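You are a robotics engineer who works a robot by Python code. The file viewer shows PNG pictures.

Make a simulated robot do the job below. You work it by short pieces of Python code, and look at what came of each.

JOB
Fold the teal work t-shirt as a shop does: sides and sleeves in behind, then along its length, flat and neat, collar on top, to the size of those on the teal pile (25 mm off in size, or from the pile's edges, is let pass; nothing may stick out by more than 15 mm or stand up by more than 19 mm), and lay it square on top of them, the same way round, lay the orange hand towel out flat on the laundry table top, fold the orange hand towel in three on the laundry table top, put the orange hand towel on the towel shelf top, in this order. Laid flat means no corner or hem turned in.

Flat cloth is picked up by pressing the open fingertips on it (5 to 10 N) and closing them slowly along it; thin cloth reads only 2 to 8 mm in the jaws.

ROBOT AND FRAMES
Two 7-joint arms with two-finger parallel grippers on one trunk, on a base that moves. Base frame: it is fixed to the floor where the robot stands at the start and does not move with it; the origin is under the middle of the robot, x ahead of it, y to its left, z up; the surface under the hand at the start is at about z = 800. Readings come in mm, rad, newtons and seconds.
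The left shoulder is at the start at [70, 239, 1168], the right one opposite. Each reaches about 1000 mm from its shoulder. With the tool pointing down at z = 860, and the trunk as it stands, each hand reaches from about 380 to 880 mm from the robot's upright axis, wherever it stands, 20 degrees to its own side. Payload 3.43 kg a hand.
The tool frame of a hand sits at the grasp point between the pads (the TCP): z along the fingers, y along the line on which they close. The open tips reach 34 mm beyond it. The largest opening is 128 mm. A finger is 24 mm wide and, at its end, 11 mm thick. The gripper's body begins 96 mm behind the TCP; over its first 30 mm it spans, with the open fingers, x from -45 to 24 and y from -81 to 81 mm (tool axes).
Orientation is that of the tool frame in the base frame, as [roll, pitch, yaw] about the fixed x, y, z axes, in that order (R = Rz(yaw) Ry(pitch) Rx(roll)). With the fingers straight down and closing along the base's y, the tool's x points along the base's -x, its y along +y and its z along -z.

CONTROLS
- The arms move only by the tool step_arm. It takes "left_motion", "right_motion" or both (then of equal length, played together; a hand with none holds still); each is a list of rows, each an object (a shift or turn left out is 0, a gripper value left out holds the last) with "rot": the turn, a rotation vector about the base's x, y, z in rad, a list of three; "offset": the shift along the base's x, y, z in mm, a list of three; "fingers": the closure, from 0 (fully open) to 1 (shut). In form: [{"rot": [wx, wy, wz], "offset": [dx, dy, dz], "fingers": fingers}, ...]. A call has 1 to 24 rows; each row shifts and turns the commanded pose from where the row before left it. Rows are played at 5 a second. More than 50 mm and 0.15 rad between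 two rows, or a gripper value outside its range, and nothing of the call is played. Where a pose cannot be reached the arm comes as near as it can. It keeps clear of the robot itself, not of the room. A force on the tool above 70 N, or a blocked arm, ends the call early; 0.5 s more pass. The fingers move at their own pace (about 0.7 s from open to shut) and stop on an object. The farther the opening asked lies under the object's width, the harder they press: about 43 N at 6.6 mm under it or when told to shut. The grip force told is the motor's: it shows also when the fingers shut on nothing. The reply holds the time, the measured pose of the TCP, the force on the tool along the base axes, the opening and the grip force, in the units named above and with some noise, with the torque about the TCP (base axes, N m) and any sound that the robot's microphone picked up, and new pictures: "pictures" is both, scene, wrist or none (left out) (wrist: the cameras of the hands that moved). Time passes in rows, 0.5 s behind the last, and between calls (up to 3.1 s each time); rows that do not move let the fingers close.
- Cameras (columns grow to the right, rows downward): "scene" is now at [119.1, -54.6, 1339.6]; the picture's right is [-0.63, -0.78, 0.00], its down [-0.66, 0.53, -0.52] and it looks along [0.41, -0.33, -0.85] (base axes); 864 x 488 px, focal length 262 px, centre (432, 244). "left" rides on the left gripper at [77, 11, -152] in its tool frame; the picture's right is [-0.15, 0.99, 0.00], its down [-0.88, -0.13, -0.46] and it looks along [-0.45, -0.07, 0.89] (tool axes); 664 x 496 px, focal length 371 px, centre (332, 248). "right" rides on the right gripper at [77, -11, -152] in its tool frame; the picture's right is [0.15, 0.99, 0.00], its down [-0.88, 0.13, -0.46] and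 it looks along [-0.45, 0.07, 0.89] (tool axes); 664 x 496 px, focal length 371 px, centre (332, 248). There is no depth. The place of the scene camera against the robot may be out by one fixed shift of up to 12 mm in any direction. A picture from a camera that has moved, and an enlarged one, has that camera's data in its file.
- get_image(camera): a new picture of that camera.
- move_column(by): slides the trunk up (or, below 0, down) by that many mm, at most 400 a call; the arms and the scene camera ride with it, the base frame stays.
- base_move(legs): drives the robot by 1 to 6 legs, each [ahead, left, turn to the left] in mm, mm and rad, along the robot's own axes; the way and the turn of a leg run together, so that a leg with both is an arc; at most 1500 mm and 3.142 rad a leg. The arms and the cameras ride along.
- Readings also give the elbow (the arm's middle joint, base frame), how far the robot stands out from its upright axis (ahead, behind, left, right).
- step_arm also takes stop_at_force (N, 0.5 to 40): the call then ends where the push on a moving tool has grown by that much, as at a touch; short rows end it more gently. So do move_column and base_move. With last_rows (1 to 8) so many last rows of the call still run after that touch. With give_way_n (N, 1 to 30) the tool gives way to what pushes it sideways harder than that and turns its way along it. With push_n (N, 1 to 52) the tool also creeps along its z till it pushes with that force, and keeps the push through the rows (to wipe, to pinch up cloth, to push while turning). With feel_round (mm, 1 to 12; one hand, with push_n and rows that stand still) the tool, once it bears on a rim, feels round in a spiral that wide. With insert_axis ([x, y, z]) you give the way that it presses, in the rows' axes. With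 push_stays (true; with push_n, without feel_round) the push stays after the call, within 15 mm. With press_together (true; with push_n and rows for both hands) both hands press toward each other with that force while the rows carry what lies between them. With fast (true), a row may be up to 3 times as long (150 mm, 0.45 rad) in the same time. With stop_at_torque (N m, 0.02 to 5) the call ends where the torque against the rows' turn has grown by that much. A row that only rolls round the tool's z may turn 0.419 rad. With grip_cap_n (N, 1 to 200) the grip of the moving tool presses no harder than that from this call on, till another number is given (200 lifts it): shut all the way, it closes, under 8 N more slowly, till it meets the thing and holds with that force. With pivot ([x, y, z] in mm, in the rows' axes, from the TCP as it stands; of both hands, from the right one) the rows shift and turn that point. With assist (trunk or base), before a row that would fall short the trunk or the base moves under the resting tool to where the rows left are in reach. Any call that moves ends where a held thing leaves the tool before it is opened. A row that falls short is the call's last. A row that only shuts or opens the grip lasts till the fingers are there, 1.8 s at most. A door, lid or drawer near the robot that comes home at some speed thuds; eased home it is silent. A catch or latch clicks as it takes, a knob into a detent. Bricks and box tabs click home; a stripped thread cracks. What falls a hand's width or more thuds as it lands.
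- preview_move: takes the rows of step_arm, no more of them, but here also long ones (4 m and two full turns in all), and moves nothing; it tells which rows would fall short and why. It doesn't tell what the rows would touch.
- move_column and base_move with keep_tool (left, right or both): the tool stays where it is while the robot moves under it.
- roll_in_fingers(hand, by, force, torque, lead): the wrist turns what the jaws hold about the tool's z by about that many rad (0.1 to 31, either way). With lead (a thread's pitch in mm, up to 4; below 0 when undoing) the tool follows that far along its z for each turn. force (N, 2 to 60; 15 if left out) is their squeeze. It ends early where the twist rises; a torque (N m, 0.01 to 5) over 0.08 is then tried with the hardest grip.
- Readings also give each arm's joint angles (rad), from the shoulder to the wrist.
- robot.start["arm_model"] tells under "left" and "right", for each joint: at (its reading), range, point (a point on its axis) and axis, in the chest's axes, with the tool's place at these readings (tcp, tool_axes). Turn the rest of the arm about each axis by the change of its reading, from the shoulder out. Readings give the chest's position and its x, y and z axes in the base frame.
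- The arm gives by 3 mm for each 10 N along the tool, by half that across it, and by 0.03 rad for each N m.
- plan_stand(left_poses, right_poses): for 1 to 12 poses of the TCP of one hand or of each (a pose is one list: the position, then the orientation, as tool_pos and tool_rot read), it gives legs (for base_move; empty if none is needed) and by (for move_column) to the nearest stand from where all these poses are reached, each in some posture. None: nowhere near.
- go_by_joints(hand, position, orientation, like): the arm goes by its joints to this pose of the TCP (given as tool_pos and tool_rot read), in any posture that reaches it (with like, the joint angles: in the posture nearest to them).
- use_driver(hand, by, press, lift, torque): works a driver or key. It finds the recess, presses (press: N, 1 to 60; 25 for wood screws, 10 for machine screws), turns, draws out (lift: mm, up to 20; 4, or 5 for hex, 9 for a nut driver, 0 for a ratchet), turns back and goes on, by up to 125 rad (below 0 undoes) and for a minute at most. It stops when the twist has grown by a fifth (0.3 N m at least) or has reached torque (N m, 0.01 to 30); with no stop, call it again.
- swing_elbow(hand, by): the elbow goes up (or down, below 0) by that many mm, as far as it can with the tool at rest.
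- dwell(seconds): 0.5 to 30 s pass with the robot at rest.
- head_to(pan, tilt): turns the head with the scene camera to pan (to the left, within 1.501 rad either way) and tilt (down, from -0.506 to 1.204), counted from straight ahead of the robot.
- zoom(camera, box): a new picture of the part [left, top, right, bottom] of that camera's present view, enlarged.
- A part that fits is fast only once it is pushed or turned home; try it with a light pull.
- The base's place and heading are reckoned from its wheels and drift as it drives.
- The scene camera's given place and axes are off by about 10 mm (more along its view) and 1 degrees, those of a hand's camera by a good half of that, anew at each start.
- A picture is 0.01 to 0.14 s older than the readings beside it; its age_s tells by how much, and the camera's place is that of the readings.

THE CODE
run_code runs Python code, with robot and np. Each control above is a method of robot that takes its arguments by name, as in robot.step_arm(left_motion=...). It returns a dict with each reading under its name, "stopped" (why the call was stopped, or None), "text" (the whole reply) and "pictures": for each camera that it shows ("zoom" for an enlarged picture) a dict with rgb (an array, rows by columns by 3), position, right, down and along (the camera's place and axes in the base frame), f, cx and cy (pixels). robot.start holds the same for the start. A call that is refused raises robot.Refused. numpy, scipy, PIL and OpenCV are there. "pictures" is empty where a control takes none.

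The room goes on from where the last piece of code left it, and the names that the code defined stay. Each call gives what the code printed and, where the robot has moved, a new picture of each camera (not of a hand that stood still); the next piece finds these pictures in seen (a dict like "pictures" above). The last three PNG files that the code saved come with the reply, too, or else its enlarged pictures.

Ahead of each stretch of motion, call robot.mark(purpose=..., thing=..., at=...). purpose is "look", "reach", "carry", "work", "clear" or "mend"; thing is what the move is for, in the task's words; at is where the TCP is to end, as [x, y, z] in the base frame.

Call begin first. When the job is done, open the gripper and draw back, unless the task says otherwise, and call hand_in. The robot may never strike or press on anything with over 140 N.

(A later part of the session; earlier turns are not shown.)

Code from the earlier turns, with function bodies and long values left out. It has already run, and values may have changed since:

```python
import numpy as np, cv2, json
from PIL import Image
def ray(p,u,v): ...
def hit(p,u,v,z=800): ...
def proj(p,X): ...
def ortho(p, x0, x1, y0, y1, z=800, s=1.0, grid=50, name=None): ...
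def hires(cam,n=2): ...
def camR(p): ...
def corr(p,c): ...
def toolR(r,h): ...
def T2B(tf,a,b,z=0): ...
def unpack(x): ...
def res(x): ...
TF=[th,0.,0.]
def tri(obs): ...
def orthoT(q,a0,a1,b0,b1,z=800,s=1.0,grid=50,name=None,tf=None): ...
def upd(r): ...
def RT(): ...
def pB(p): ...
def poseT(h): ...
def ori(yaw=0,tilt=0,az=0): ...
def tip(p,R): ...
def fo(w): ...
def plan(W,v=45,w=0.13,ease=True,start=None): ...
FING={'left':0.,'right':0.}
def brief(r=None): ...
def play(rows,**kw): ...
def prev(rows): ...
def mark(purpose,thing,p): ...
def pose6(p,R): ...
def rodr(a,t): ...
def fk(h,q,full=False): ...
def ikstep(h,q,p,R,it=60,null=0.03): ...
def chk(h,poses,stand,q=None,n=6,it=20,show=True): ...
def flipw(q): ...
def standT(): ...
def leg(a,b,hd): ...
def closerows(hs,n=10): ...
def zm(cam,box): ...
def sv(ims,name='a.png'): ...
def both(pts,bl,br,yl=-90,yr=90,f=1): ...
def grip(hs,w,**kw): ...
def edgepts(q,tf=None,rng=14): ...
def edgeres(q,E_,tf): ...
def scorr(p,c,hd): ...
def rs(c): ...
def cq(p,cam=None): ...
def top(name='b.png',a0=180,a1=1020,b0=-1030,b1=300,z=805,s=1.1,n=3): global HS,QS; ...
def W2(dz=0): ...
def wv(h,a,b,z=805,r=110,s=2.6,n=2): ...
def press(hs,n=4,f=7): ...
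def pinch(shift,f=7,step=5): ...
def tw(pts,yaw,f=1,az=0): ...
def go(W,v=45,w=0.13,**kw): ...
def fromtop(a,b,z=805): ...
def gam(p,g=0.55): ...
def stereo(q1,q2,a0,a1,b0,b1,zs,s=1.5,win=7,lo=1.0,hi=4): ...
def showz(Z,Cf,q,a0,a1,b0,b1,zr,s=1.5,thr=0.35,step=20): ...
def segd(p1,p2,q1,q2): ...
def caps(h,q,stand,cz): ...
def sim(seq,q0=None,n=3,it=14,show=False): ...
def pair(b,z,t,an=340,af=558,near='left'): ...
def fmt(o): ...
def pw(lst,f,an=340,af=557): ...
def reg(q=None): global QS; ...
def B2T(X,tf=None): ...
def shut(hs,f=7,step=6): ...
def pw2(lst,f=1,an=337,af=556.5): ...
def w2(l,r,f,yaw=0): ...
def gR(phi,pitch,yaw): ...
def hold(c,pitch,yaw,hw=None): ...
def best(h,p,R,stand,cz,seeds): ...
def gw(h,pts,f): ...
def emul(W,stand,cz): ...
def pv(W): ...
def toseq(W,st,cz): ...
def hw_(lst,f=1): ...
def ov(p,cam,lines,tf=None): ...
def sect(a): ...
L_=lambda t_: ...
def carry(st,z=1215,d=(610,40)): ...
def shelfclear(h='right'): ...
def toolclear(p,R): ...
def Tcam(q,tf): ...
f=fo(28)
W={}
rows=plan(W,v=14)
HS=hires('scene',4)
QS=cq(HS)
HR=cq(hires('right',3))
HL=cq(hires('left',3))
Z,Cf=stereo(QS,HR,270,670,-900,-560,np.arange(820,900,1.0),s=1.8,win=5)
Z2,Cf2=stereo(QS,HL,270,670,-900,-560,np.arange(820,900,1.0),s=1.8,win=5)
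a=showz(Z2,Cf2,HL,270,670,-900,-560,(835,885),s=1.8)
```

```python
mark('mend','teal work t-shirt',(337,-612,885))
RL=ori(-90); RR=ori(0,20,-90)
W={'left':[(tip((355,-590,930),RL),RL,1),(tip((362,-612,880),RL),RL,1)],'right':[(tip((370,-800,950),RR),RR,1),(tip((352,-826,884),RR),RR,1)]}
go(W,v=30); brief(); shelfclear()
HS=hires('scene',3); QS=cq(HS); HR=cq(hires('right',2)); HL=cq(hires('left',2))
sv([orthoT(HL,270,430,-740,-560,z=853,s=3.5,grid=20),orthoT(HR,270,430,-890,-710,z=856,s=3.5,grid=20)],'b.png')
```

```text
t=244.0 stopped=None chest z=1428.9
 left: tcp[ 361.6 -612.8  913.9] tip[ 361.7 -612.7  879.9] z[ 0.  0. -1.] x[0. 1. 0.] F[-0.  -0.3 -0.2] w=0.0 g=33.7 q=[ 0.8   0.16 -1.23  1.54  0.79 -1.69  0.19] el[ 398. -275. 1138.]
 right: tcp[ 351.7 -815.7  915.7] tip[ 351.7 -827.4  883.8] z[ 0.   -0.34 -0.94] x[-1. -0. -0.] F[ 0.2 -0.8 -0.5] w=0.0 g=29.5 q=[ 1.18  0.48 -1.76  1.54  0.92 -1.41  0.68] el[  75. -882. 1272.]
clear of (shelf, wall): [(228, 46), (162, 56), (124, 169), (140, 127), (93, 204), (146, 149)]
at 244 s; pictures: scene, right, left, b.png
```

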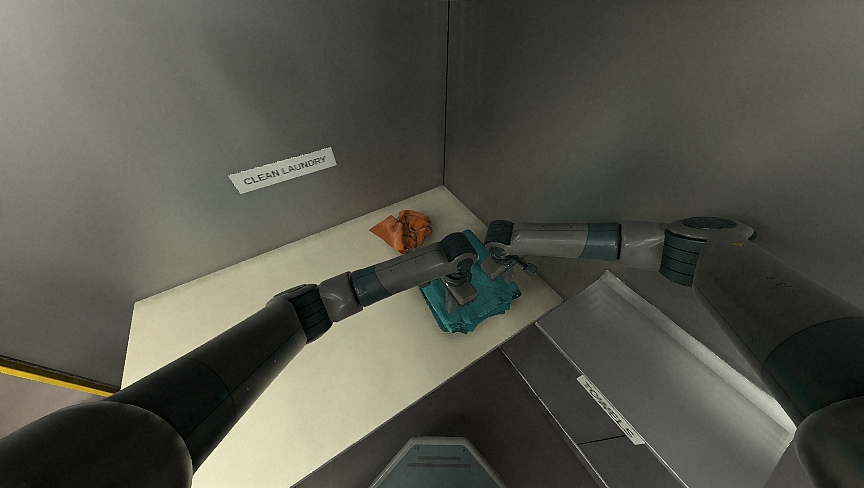

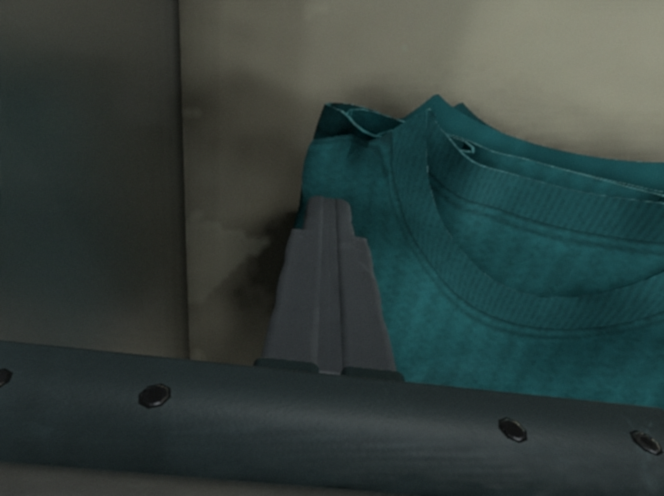

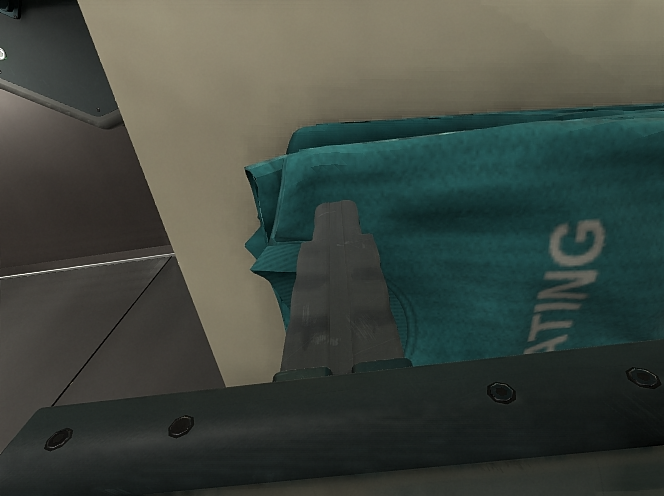

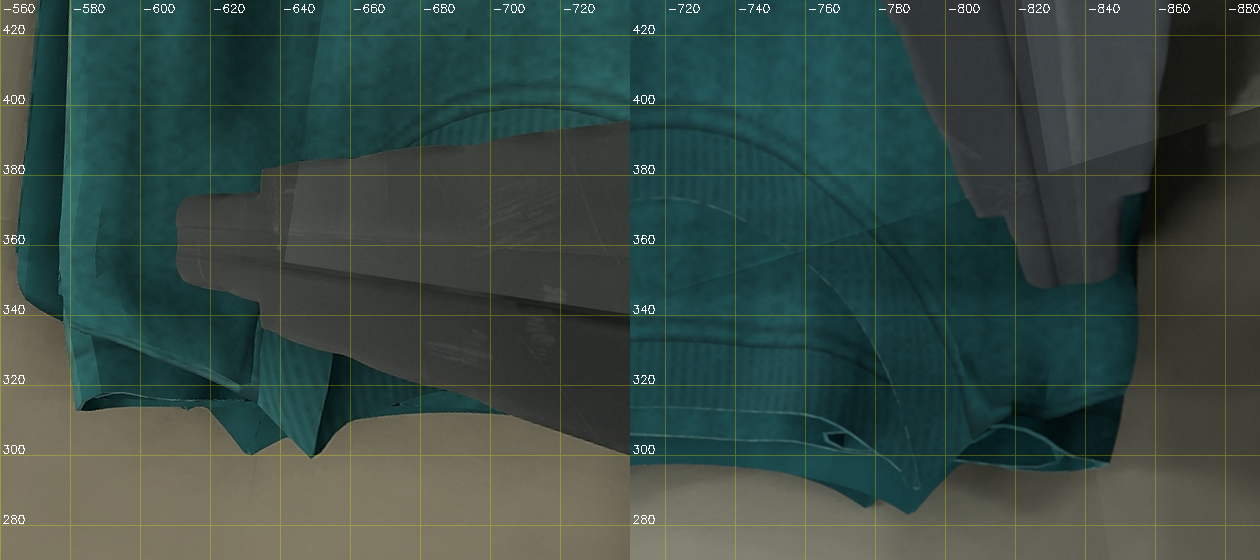

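```python
import inspect
brief()
print(TF, FING)
```

```text
t=244.0 stopped=None chest z=1428.9
 left: tcp[ 361.6 -612.8  913.9] tip[ 361.7 -612.7  879.9] z[ 0.  0. -1.] x[0. 1. 0.] F[-0.  -0.3 -0.2] w=0.0 g=33.7 q=[ 0.8   0.16 -1.23  1.54  0.79 -1.69  0.19] el[ 398. -275. 1138.]
 right: tcp[ 351.7 -815.7  915.7] tip[ 351.7 -827.4  883.8] z[ 0.   -0.34 -0.94] x[-1. -0. -0.] F[ 0.2 -0.8 -0.5] w=0.0 g=29.5 q=[ 1.18  0.48 -1.76  1.54  0.92 -1.41  0.68] el[  75. -882. 1272.]
[np.float64(0.16235403731686104), np.float64(-10.911967734411402), np.float64(-5.183585409218402)] {'left': 1.0, 'right': 1.0}
at 244 s; pictures: none, as the robot has not moved
```

```python
im0=top('b.png',220,760,-990,-480,z=855,s=1.9,n=4)
HS0,QS0=HS,QS
L0=hires('left',2); R0w=hires('right',2)
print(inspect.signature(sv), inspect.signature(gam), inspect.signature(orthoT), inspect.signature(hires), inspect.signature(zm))
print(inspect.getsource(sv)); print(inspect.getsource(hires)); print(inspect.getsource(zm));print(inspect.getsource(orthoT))
```

```text
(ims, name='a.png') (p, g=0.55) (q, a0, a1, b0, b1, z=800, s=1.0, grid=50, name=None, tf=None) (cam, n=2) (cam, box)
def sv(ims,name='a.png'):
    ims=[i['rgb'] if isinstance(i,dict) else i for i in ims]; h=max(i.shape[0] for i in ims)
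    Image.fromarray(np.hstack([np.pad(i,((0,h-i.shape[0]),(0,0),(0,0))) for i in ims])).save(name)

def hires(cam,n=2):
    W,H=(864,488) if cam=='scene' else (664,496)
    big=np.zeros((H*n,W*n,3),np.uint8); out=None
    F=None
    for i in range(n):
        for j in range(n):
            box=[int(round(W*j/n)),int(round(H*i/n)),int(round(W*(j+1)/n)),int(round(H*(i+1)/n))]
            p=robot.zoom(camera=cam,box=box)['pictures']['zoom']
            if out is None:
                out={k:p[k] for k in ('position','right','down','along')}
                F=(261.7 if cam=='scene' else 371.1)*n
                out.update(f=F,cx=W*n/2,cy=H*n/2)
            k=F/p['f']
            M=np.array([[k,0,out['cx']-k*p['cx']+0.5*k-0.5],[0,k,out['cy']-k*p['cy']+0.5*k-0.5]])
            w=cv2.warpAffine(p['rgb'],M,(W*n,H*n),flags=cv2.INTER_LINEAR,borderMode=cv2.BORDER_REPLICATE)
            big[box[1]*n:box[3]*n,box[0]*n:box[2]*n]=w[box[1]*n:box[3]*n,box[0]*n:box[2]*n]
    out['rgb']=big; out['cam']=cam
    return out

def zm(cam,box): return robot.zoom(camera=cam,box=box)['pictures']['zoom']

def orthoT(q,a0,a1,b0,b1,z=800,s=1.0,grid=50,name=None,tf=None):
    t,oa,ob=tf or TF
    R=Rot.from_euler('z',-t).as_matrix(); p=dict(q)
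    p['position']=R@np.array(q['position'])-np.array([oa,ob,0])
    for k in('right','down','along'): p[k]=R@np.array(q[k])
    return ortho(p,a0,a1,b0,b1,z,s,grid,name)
at 244 s; pictures: b.png
```

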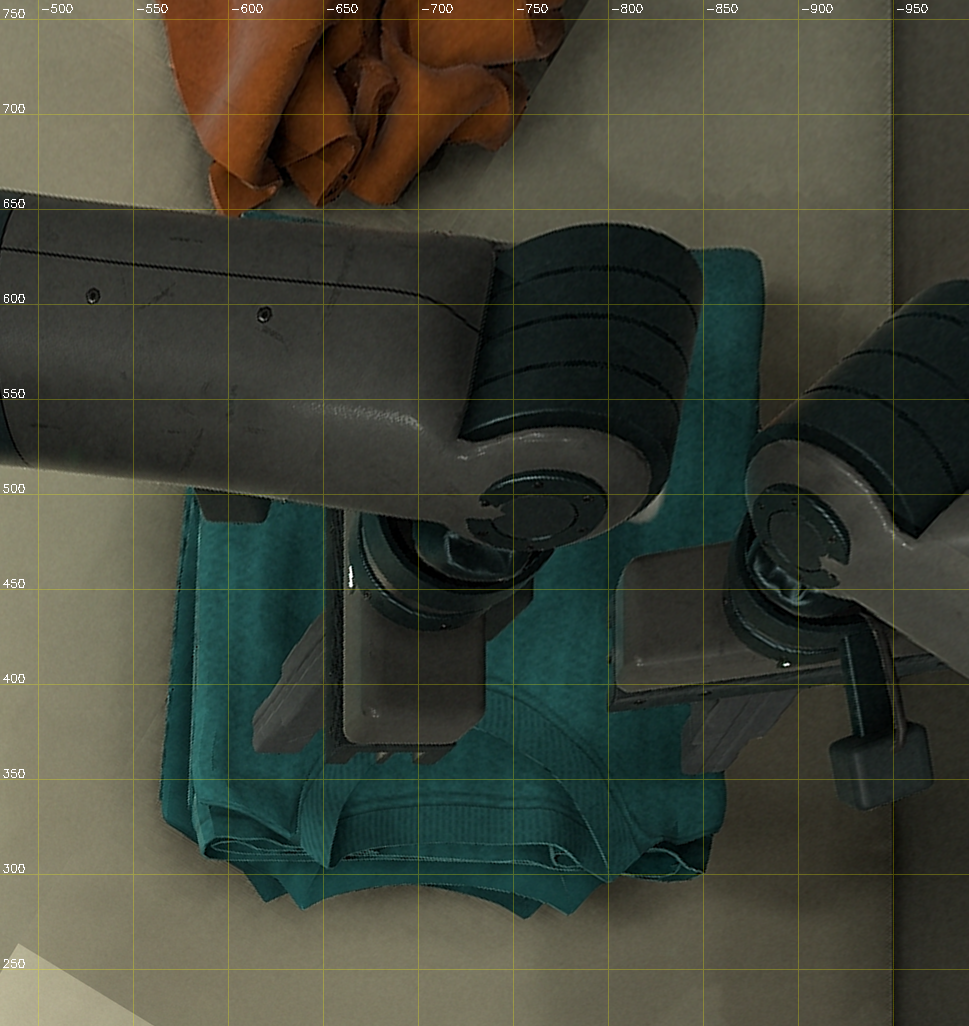

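```python
sv([gam(L0,0.7)],'a.png'); sv([gam(R0w,0.7)],'c.png')
Image.fromarray(gam(HS0,0.7)[500:1700,1400:2900]).save('b.png')
```

```text
at 244 s; pictures: a.png, c.png, b.png
```

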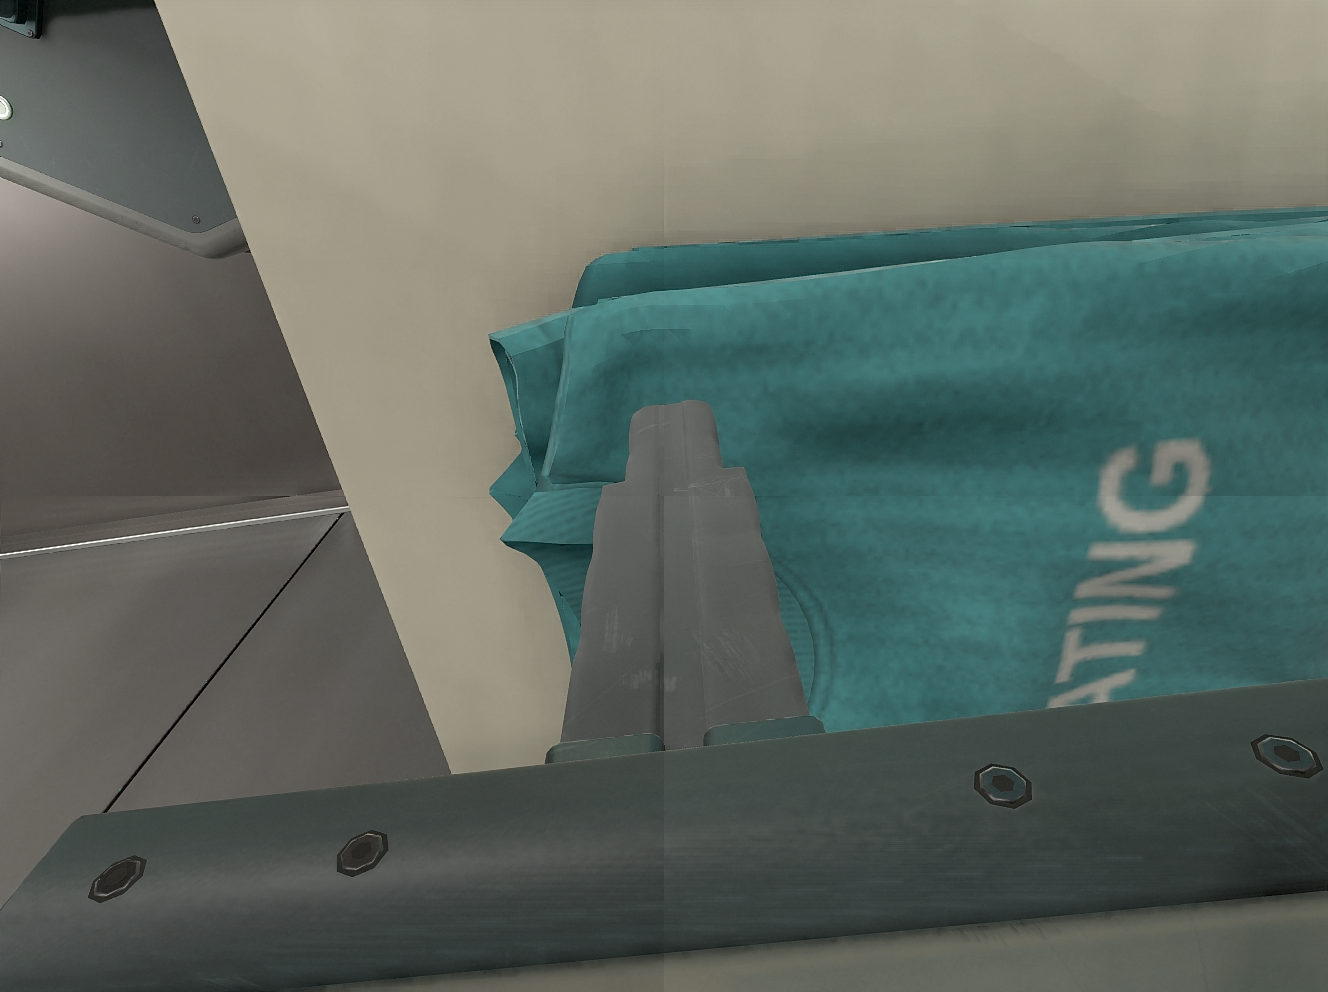

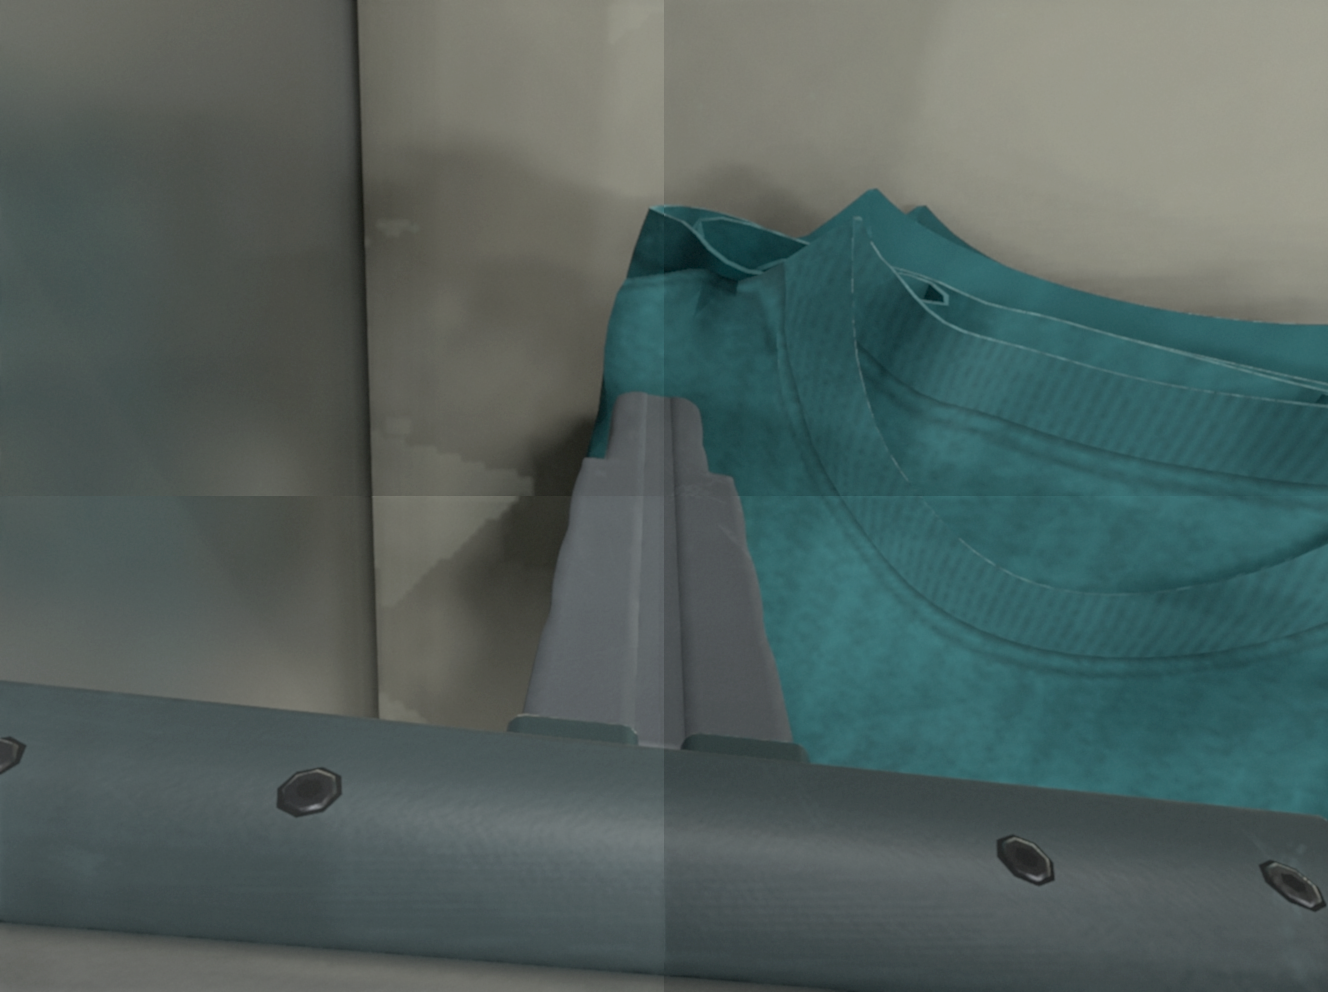

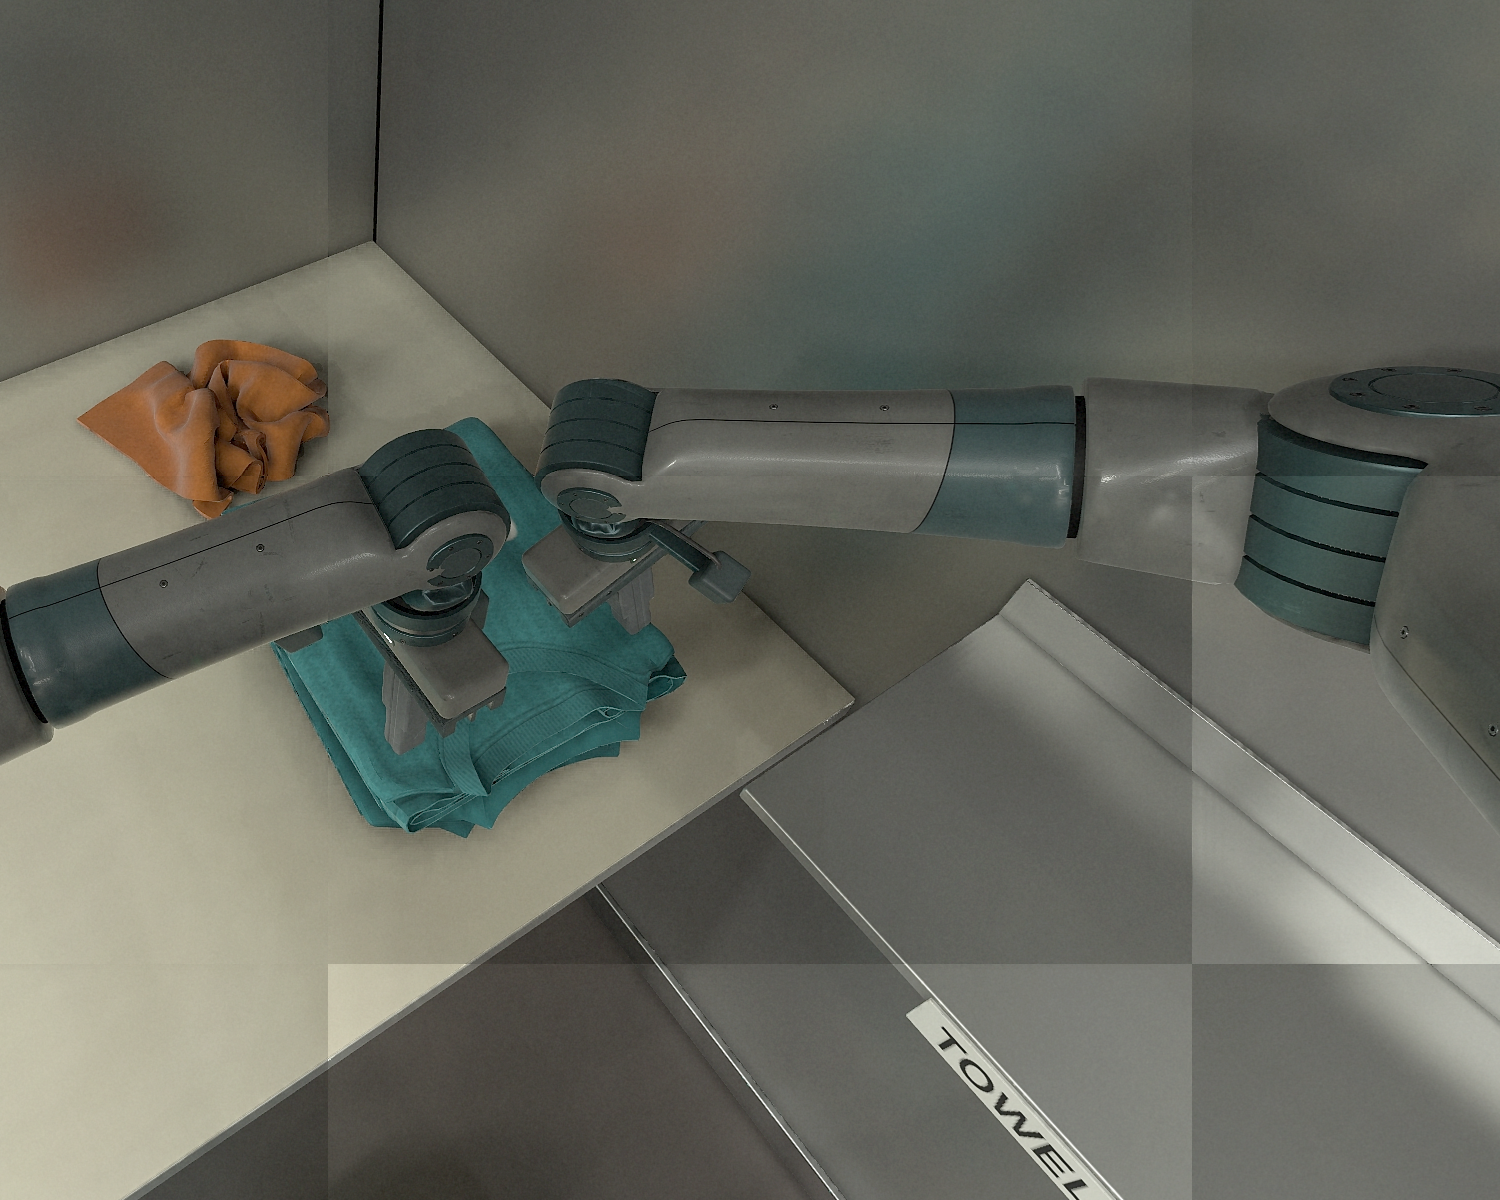

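```python
mark('mend','teal work t-shirt',(340,-613,884))
RL=ori(-90); RR=ori(0,20,-90)
r=go({'left':[(tip((362,-613,864),RL),RL,1)],'right':[(tip((352,-833,867),RR),RR,1)]},v=12)
r=press(['left','right'],n=6,f=3)
print(r['text']); brief()
L1=hires('left',2); R1w=hires('right',2)
sv([gam(L1,0.7)[100:750,350:1100],gam(R1w,0.7)[50:700,400:1150]],'a.png')
```

```text
time: 246.7
left_tool_pos: [445.8, -552.6, 892.6]
left_tool_rot: [-3.14, 0.002, 1.73]
left_contact_force: [0.1, -0.1, 0.4]
left_mean force: [0.14, -0.24, 0.43]
left_ft_torque: [0.01, -0.01, 0.03]
left_gripper_width: 0.0
left_grip_force: 33.0
left_joint angles: [0.775, 0.155, -1.243, 1.501, 0.773, -1.637, 0.164]
left_elbow: [421.0, -212.0, 1131.0]
right_tool_pos: [470.5, -763.4, 889.6]
right_tool_rot: [-2.791, 0.0, -2.978]
right_contact_force: [0.7, -0.9, -0.6]
right_mean force: [0.63, -1.29, -1.1]
right_ft_torque: [0.16, 0.12, 0.01]
right_gripper_width: 0.0
right_grip_force: 29.0
right_joint angles: [1.141, 0.471, -1.765, 1.475, 0.892, -1.363, 0.651]
right_elbow: [205.0, -859.0, 1258.0]
left joints allow a turn about the tool's z of: [3.491, -2.793]
right joints allow a turn about the tool's z of: [3.491, -3.84]
trunk travel left (down, up): [-909.0, 31.0]
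robot x, y, heading: [-33.4, -317.9, -0.398]
stands out: [670.0, 300.0, 350.0, 490.0]
chest position: [-27.6, -323.2, 1428.8]
chest axes: [[0.9222, -0.3866, -0.0043], [0.3866, 0.9222, 0.0007], [0.0037, -0.0023, 1.0]]
head pan, tilt: [0.0, 0.85]
stops so far: 1
t=246.7 stopped=None chest z=1428.8
 left: tcp[ 361.5 -612.2  892.6] tip[ 361.5 -612.3  858.6] z[-0. -0. -1.] x[ 0.  1. -0.] F[ 0.1 -0.1  0.4] w=0.0 g=33.0 q=[ 0.78  0.16 -1.24  1.5   0.77 -1.64  0.16] el[ 392. -272. 1131.]
 right: tcp[ 351.8 -824.2  889.6] tip[ 351.8 -835.9  857.7] z[ 0.   -0.34 -0.94] x[-1. -0. -0.] F[ 0.5 -1.  -0.6] w=0.0 g=29.0 q=[ 1.14  0.47 -1.76  1.48  0.89 -1.36  0.65] el[  74. -876. 1258.]
at 247 s; pictures: scene, right, left, a.png
```

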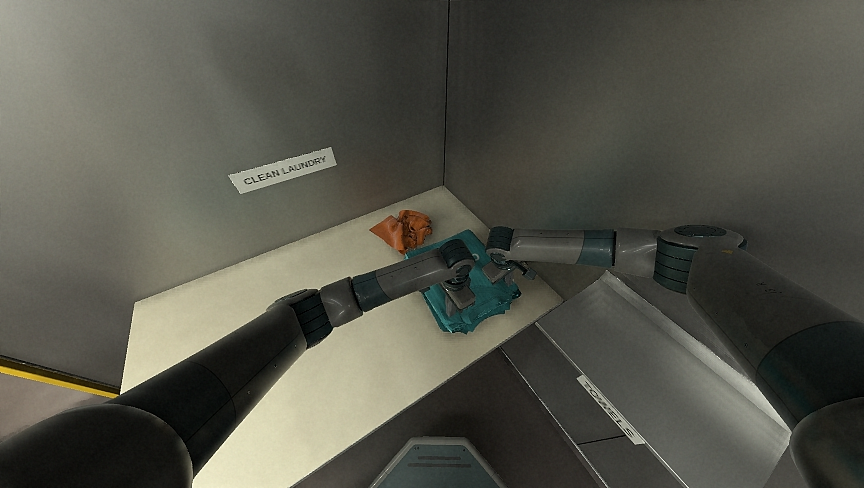

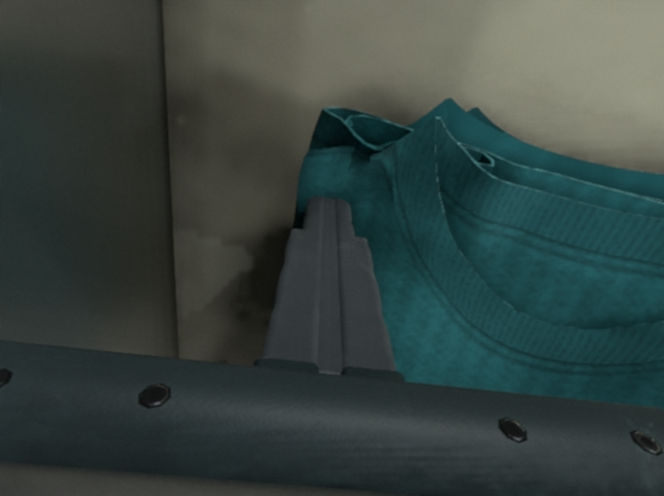

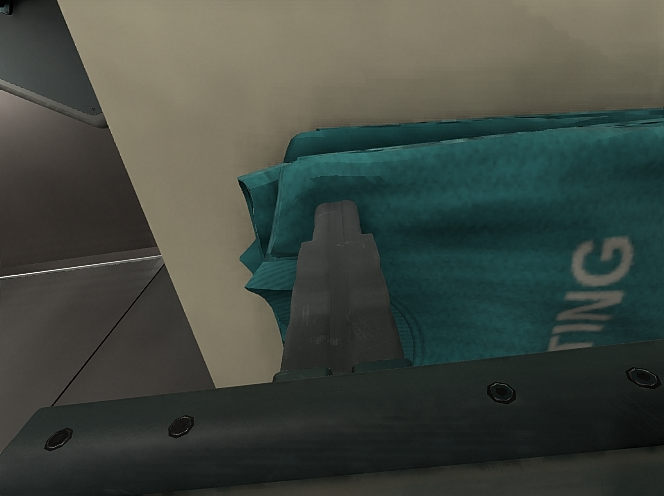

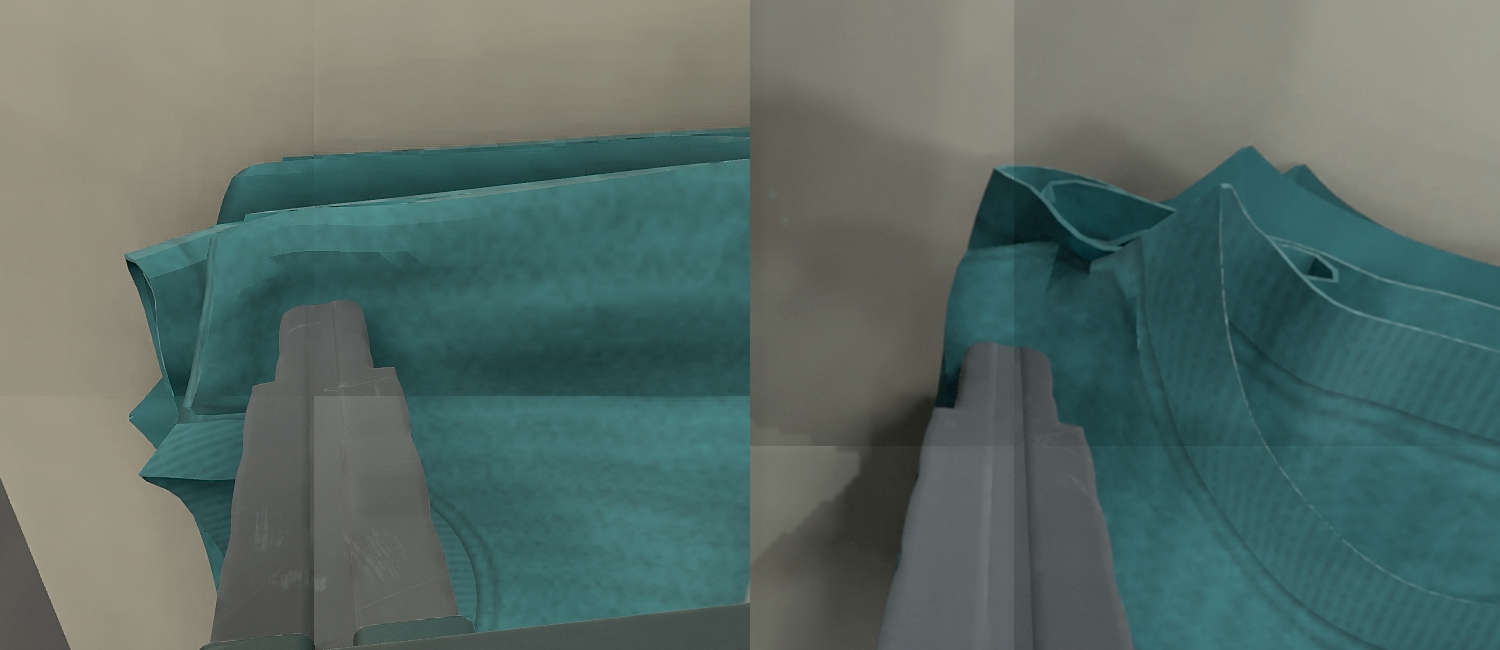

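```python
r=play({h:[dict(offset=[0,0,-2])]*11 for h in('left','right')},stop_at_force=3)
brief()
L1=hires('left',2); R1w=hires('right',2)
sv([gam(L1,0.7)[100:750,350:1100],gam(R1w,0.7)[50:700,400:1150]],'a.png')
```

```text
STOP time: 248.4
left_tool_pos: [446.1, -552.4, 885.1]
left_tool_rot: [-3.14, 0.002, 1.73]
left_contact_force: [-0.2, -0.5, 0.9]
left_ft_torque: [0.07, -0.03, 0.01]
left_gripper_width: 0.0
left_grip_force: 33.1
left_joint angles: [0.768, 0.152, -1.246, 1.484, 0.766, -1.621, 0.157]
left_elbow: [419.0, -212.0, 1129.0]
right_tool_pos: [470.6, -763.5, 883.3]
right_tool_rot: [-2.793, 0.0, -2.976]
right_contact_force: [0.6, -0.4, 1.5]
right_ft_torque: [0.15, 0.2, -0.04]
right_gripper_width: 0.0
right_grip_force: 29.3
right_joint angles: [1.131, 0.468, -1.765, 1.459, 0.885, -1.354, 0.648]
right_elbow: [204.0, -857.0, 1254.0]
left joints allow a turn about the tool's z of: [3.491, -2.793]
right joints allow a turn about the tool's z of: [3.491, -3.84]
trunk travel left (down, up): [-909.0, 31.0]
robot x, y, heading: [-33.4, -317.9, -0.398]
stands out: [670.0, 300.0, 350.0, 480.0]
chest position: [-27.8, -322.9, 1428.8]
chest axes: [[0.9222, -0.3866, -0.004], [0.3866, 0.9222, 0.0006], [0.0035, -0.0021, 1.0]]
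head pan, tilt: [0.0, 0.85]
stops so far: 1
stopped in row 6 (right hand): the force on the tool changed by as much as was asked; the commanded pose now lies on the row's line, as far along as the tool got
t=248.4 stopped=stopped in row 6 (right hand): the force on the tool changed by as much as was asked; the commanded pose now lies on the row's line, as far along as the tool got chest z=1428.8
 left: tcp[ 361.9 -612.1  885.1] tip[ 361.8 -612.1  851.1] z[-0. -0. -1.] x[ 0.  1. -0.] F[-0.3 -0.5  0.9] w=0.0 g=33.1 q=[ 0.77  0.15 -1.25  1.48  0.77 -1.62  0.16] el[ 390. -272. 1129.]
 right: tcp[ 351.9 -824.3  883.3] tip[ 351.9 -836.   851.3] z[ 0.   -0.34 -0.94] x[-1. -0.  0.] F[ 0.5 -0.5  1.5] w=0.0 g=29.3 q=[ 1.13  0.47 -1.76  1.46  0.88 -1.35  0.65] el[  74. -874. 1254.]
at 248 s; pictures: scene, right, left, a.png
```

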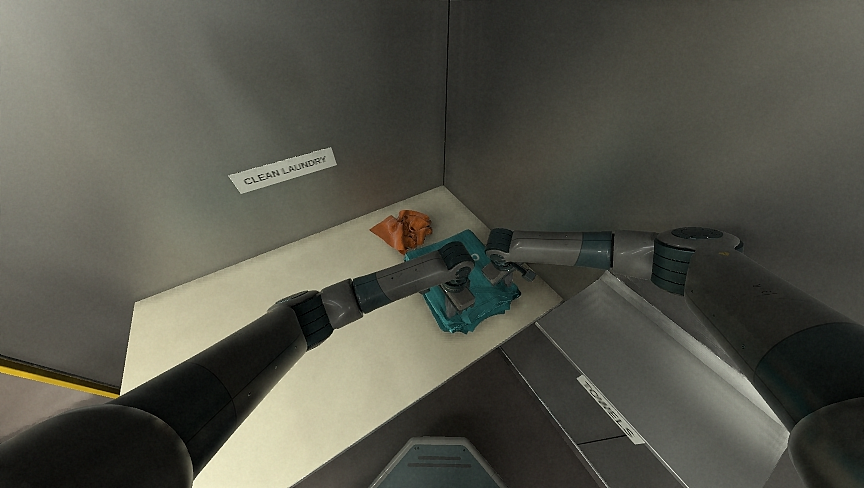

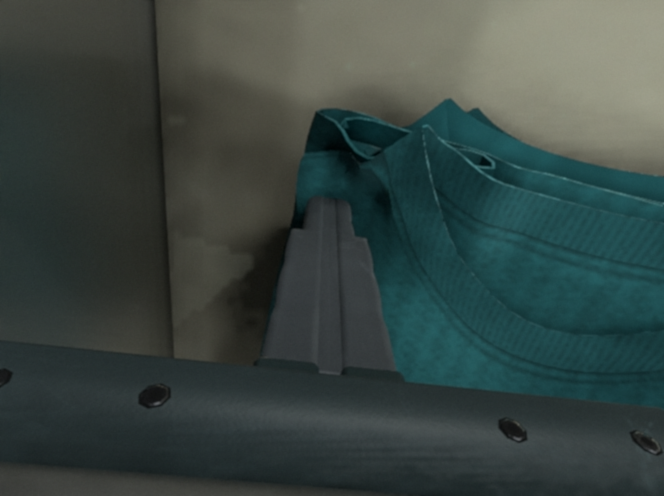

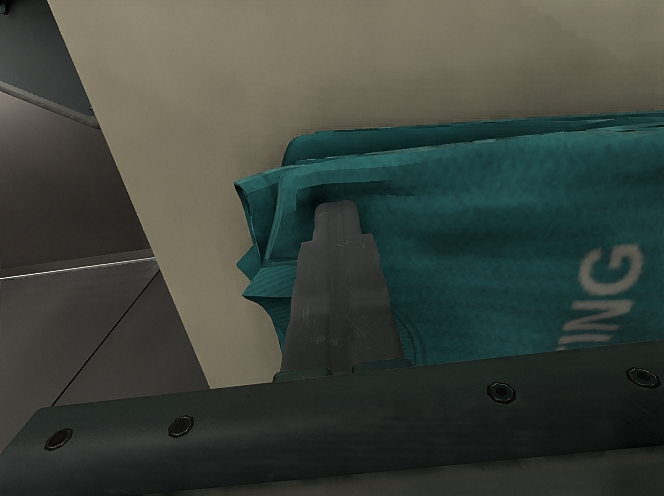

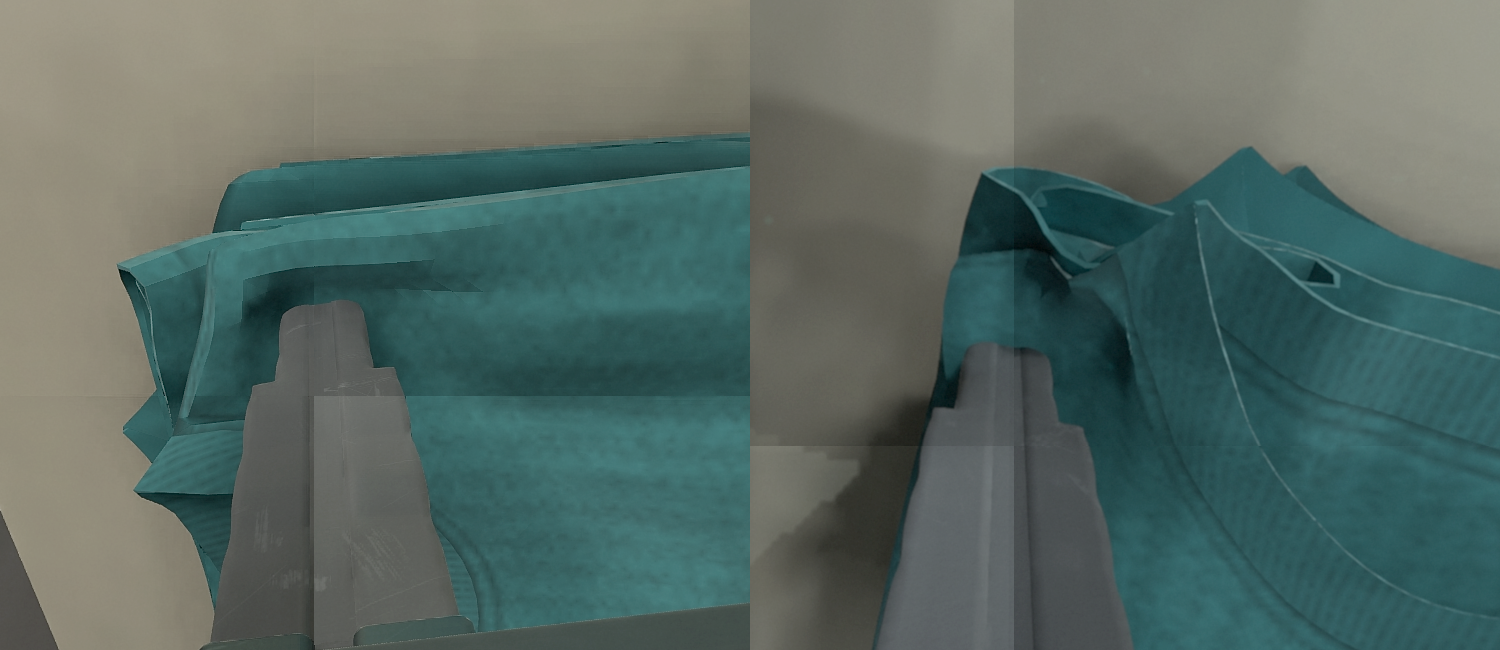

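```python
HS1=hires('scene',4); QS1=cq(HS1)
def shiftrows(d,n): 
    dv=RT()@np.array(d,float); return [dict(offset=(dv/n).round(2).tolist())]*n
r=play({'left':shiftrows((-10,0,0.3),3),'right':shiftrows((-10,0,1.3),3)})
brief()
L2=hires('left',2); R2w=hires('right',2)
sv([gam(L2,0.7)[100:750,350:1100],gam(R2w,0.7)[50:700,400:1150]],'a.png')
HS2=hires('scene',4); QS2=cq(HS2)
i1=orthoT(QS1,260,460,-900,-540,z=852,s=2.4,grid=20); i2=orthoT(QS2,260,460,-900,-540,z=852,s=2.4,grid=20)
Image.fromarray(np.vstack([np.array(i1),np.array(i2)])).save('b.png')
```

```text
t=249.5 stopped=None chest z=1428.8
 left: tcp[ 352.2 -612.2  885.8] tip[ 352.2 -612.3  851.8] z[-0. -0. -1.] x[ 0.  1. -0.] F[1.2 0.  0.8] w=0.0 g=33.4 q=[ 0.76  0.15 -1.25  1.5   0.76 -1.63  0.18] el[ 387. -272. 1126.]
 right: tcp[ 342.1 -824.1  884.3] tip[ 342.3 -835.7  852.4] z[ 0.   -0.34 -0.94] x[-1. -0. -0.] F[ 2.9 -1.8  0.9] w=0.0 g=29.6 q=[ 1.13  0.49 -1.77  1.5   0.87 -1.36  0.66] el[  66. -879. 1255.]
at 250 s; pictures: scene, right, left, a.png, b.png
```

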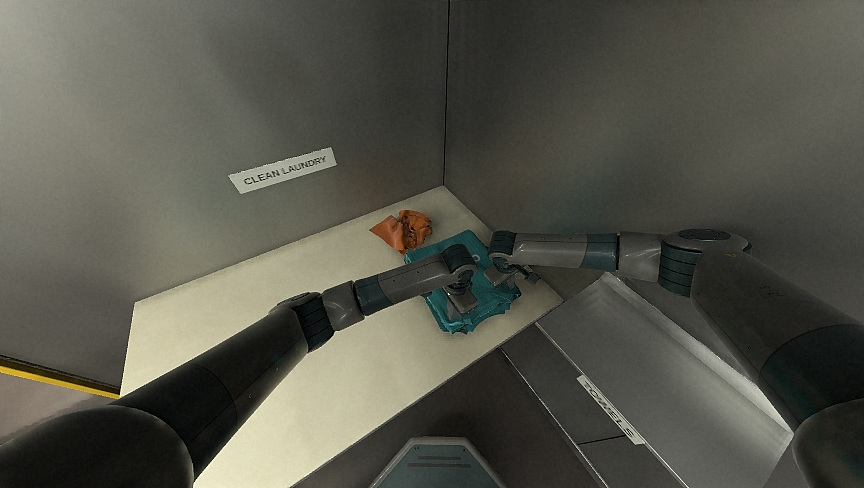

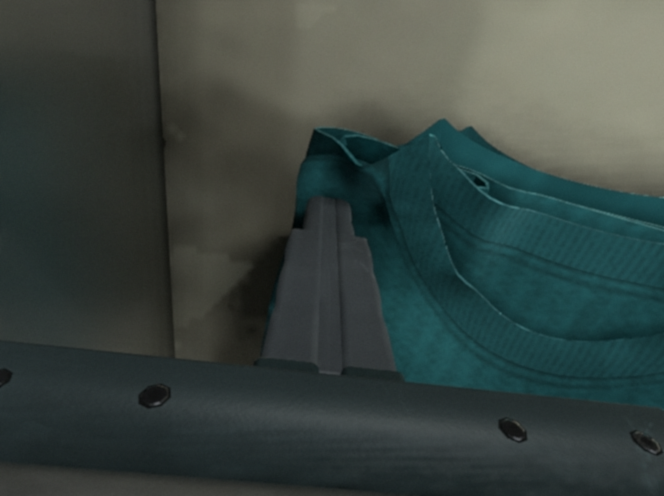

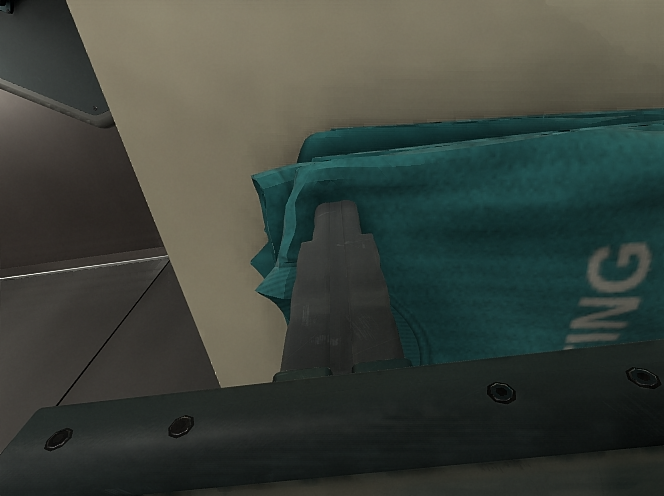

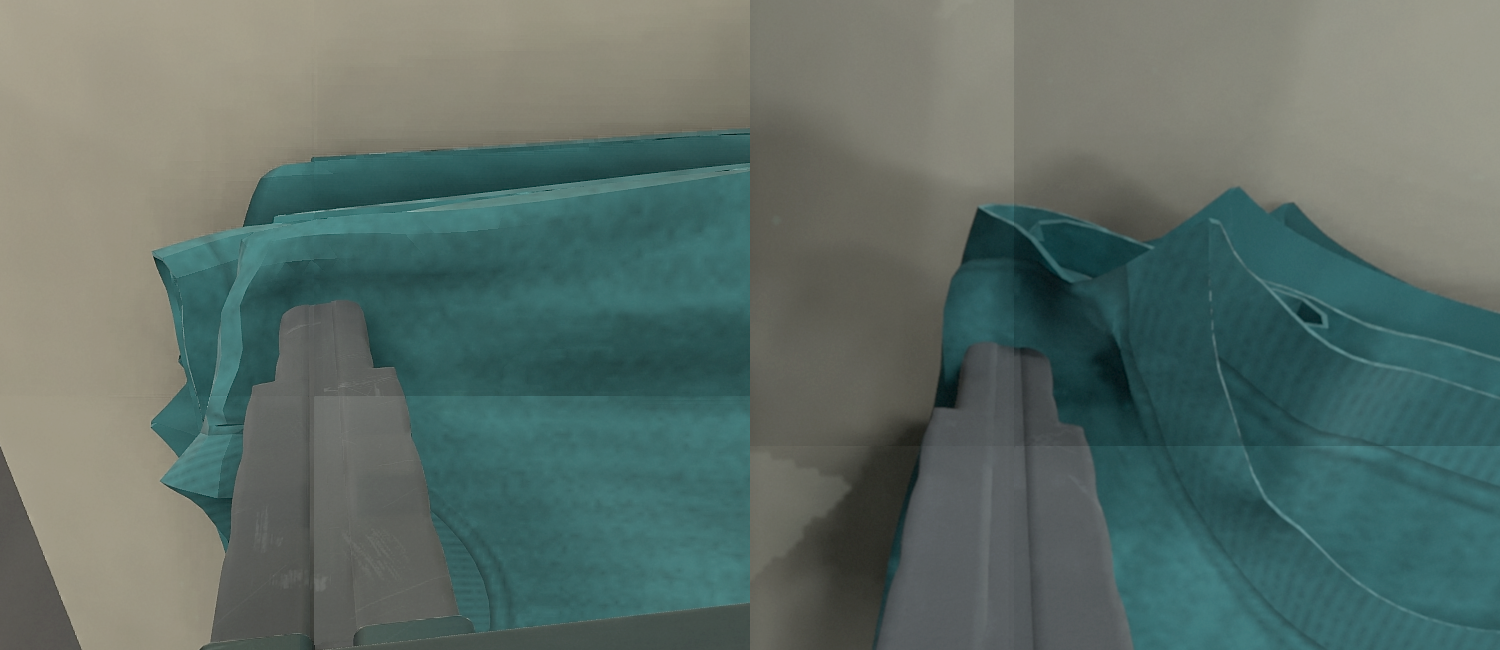

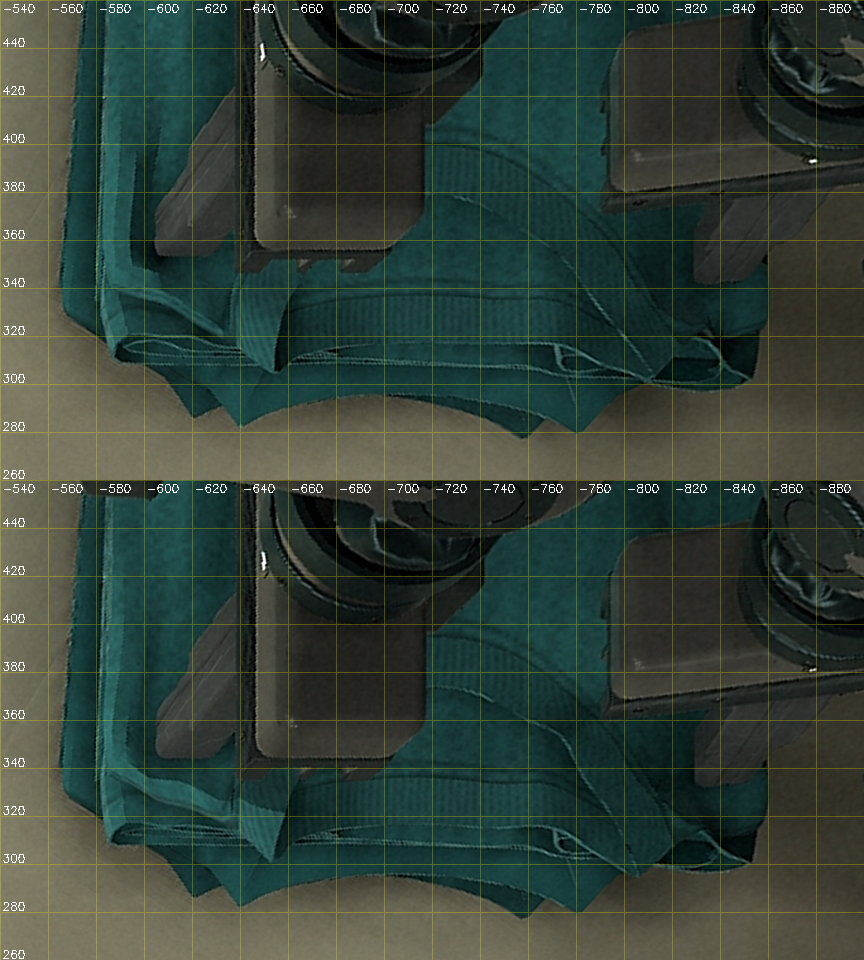

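```python
qL2=cq(L2); qR2=cq(R2w)
i1=orthoT(qL2,280,420,-680,-550,z=856,s=5,grid=10); i2=orthoT(qR2,270,410,-890,-760,z=856,s=5,grid=10)
sv([gam({'rgb':np.array(i1)},0.7),gam({'rgb':np.array(i2)},0.7)],'a.png')
i1=orthoT(QS2,280,420,-680,-550,z=856,s=5,grid=10); i2=orthoT(QS2,270,410,-890,-760,z=856,s=5,grid=10)
sv([gam({'rgb':np.array(i1)},0.6),gam({'rgb':np.array(i2)},0.6)],'b.png')
i1=orthoT(QS1,560,700,-900,-560,z=855,s=3,grid=20); i2=orthoT(QS2,560,700,-900,-560,z=855,s=3,grid=20)
Image.fromarray(np.vstack([np.array(i1),np.array(i2)])).save('c.png')
```

```text
at 250 s; pictures: a.png, b.png, c.png
```

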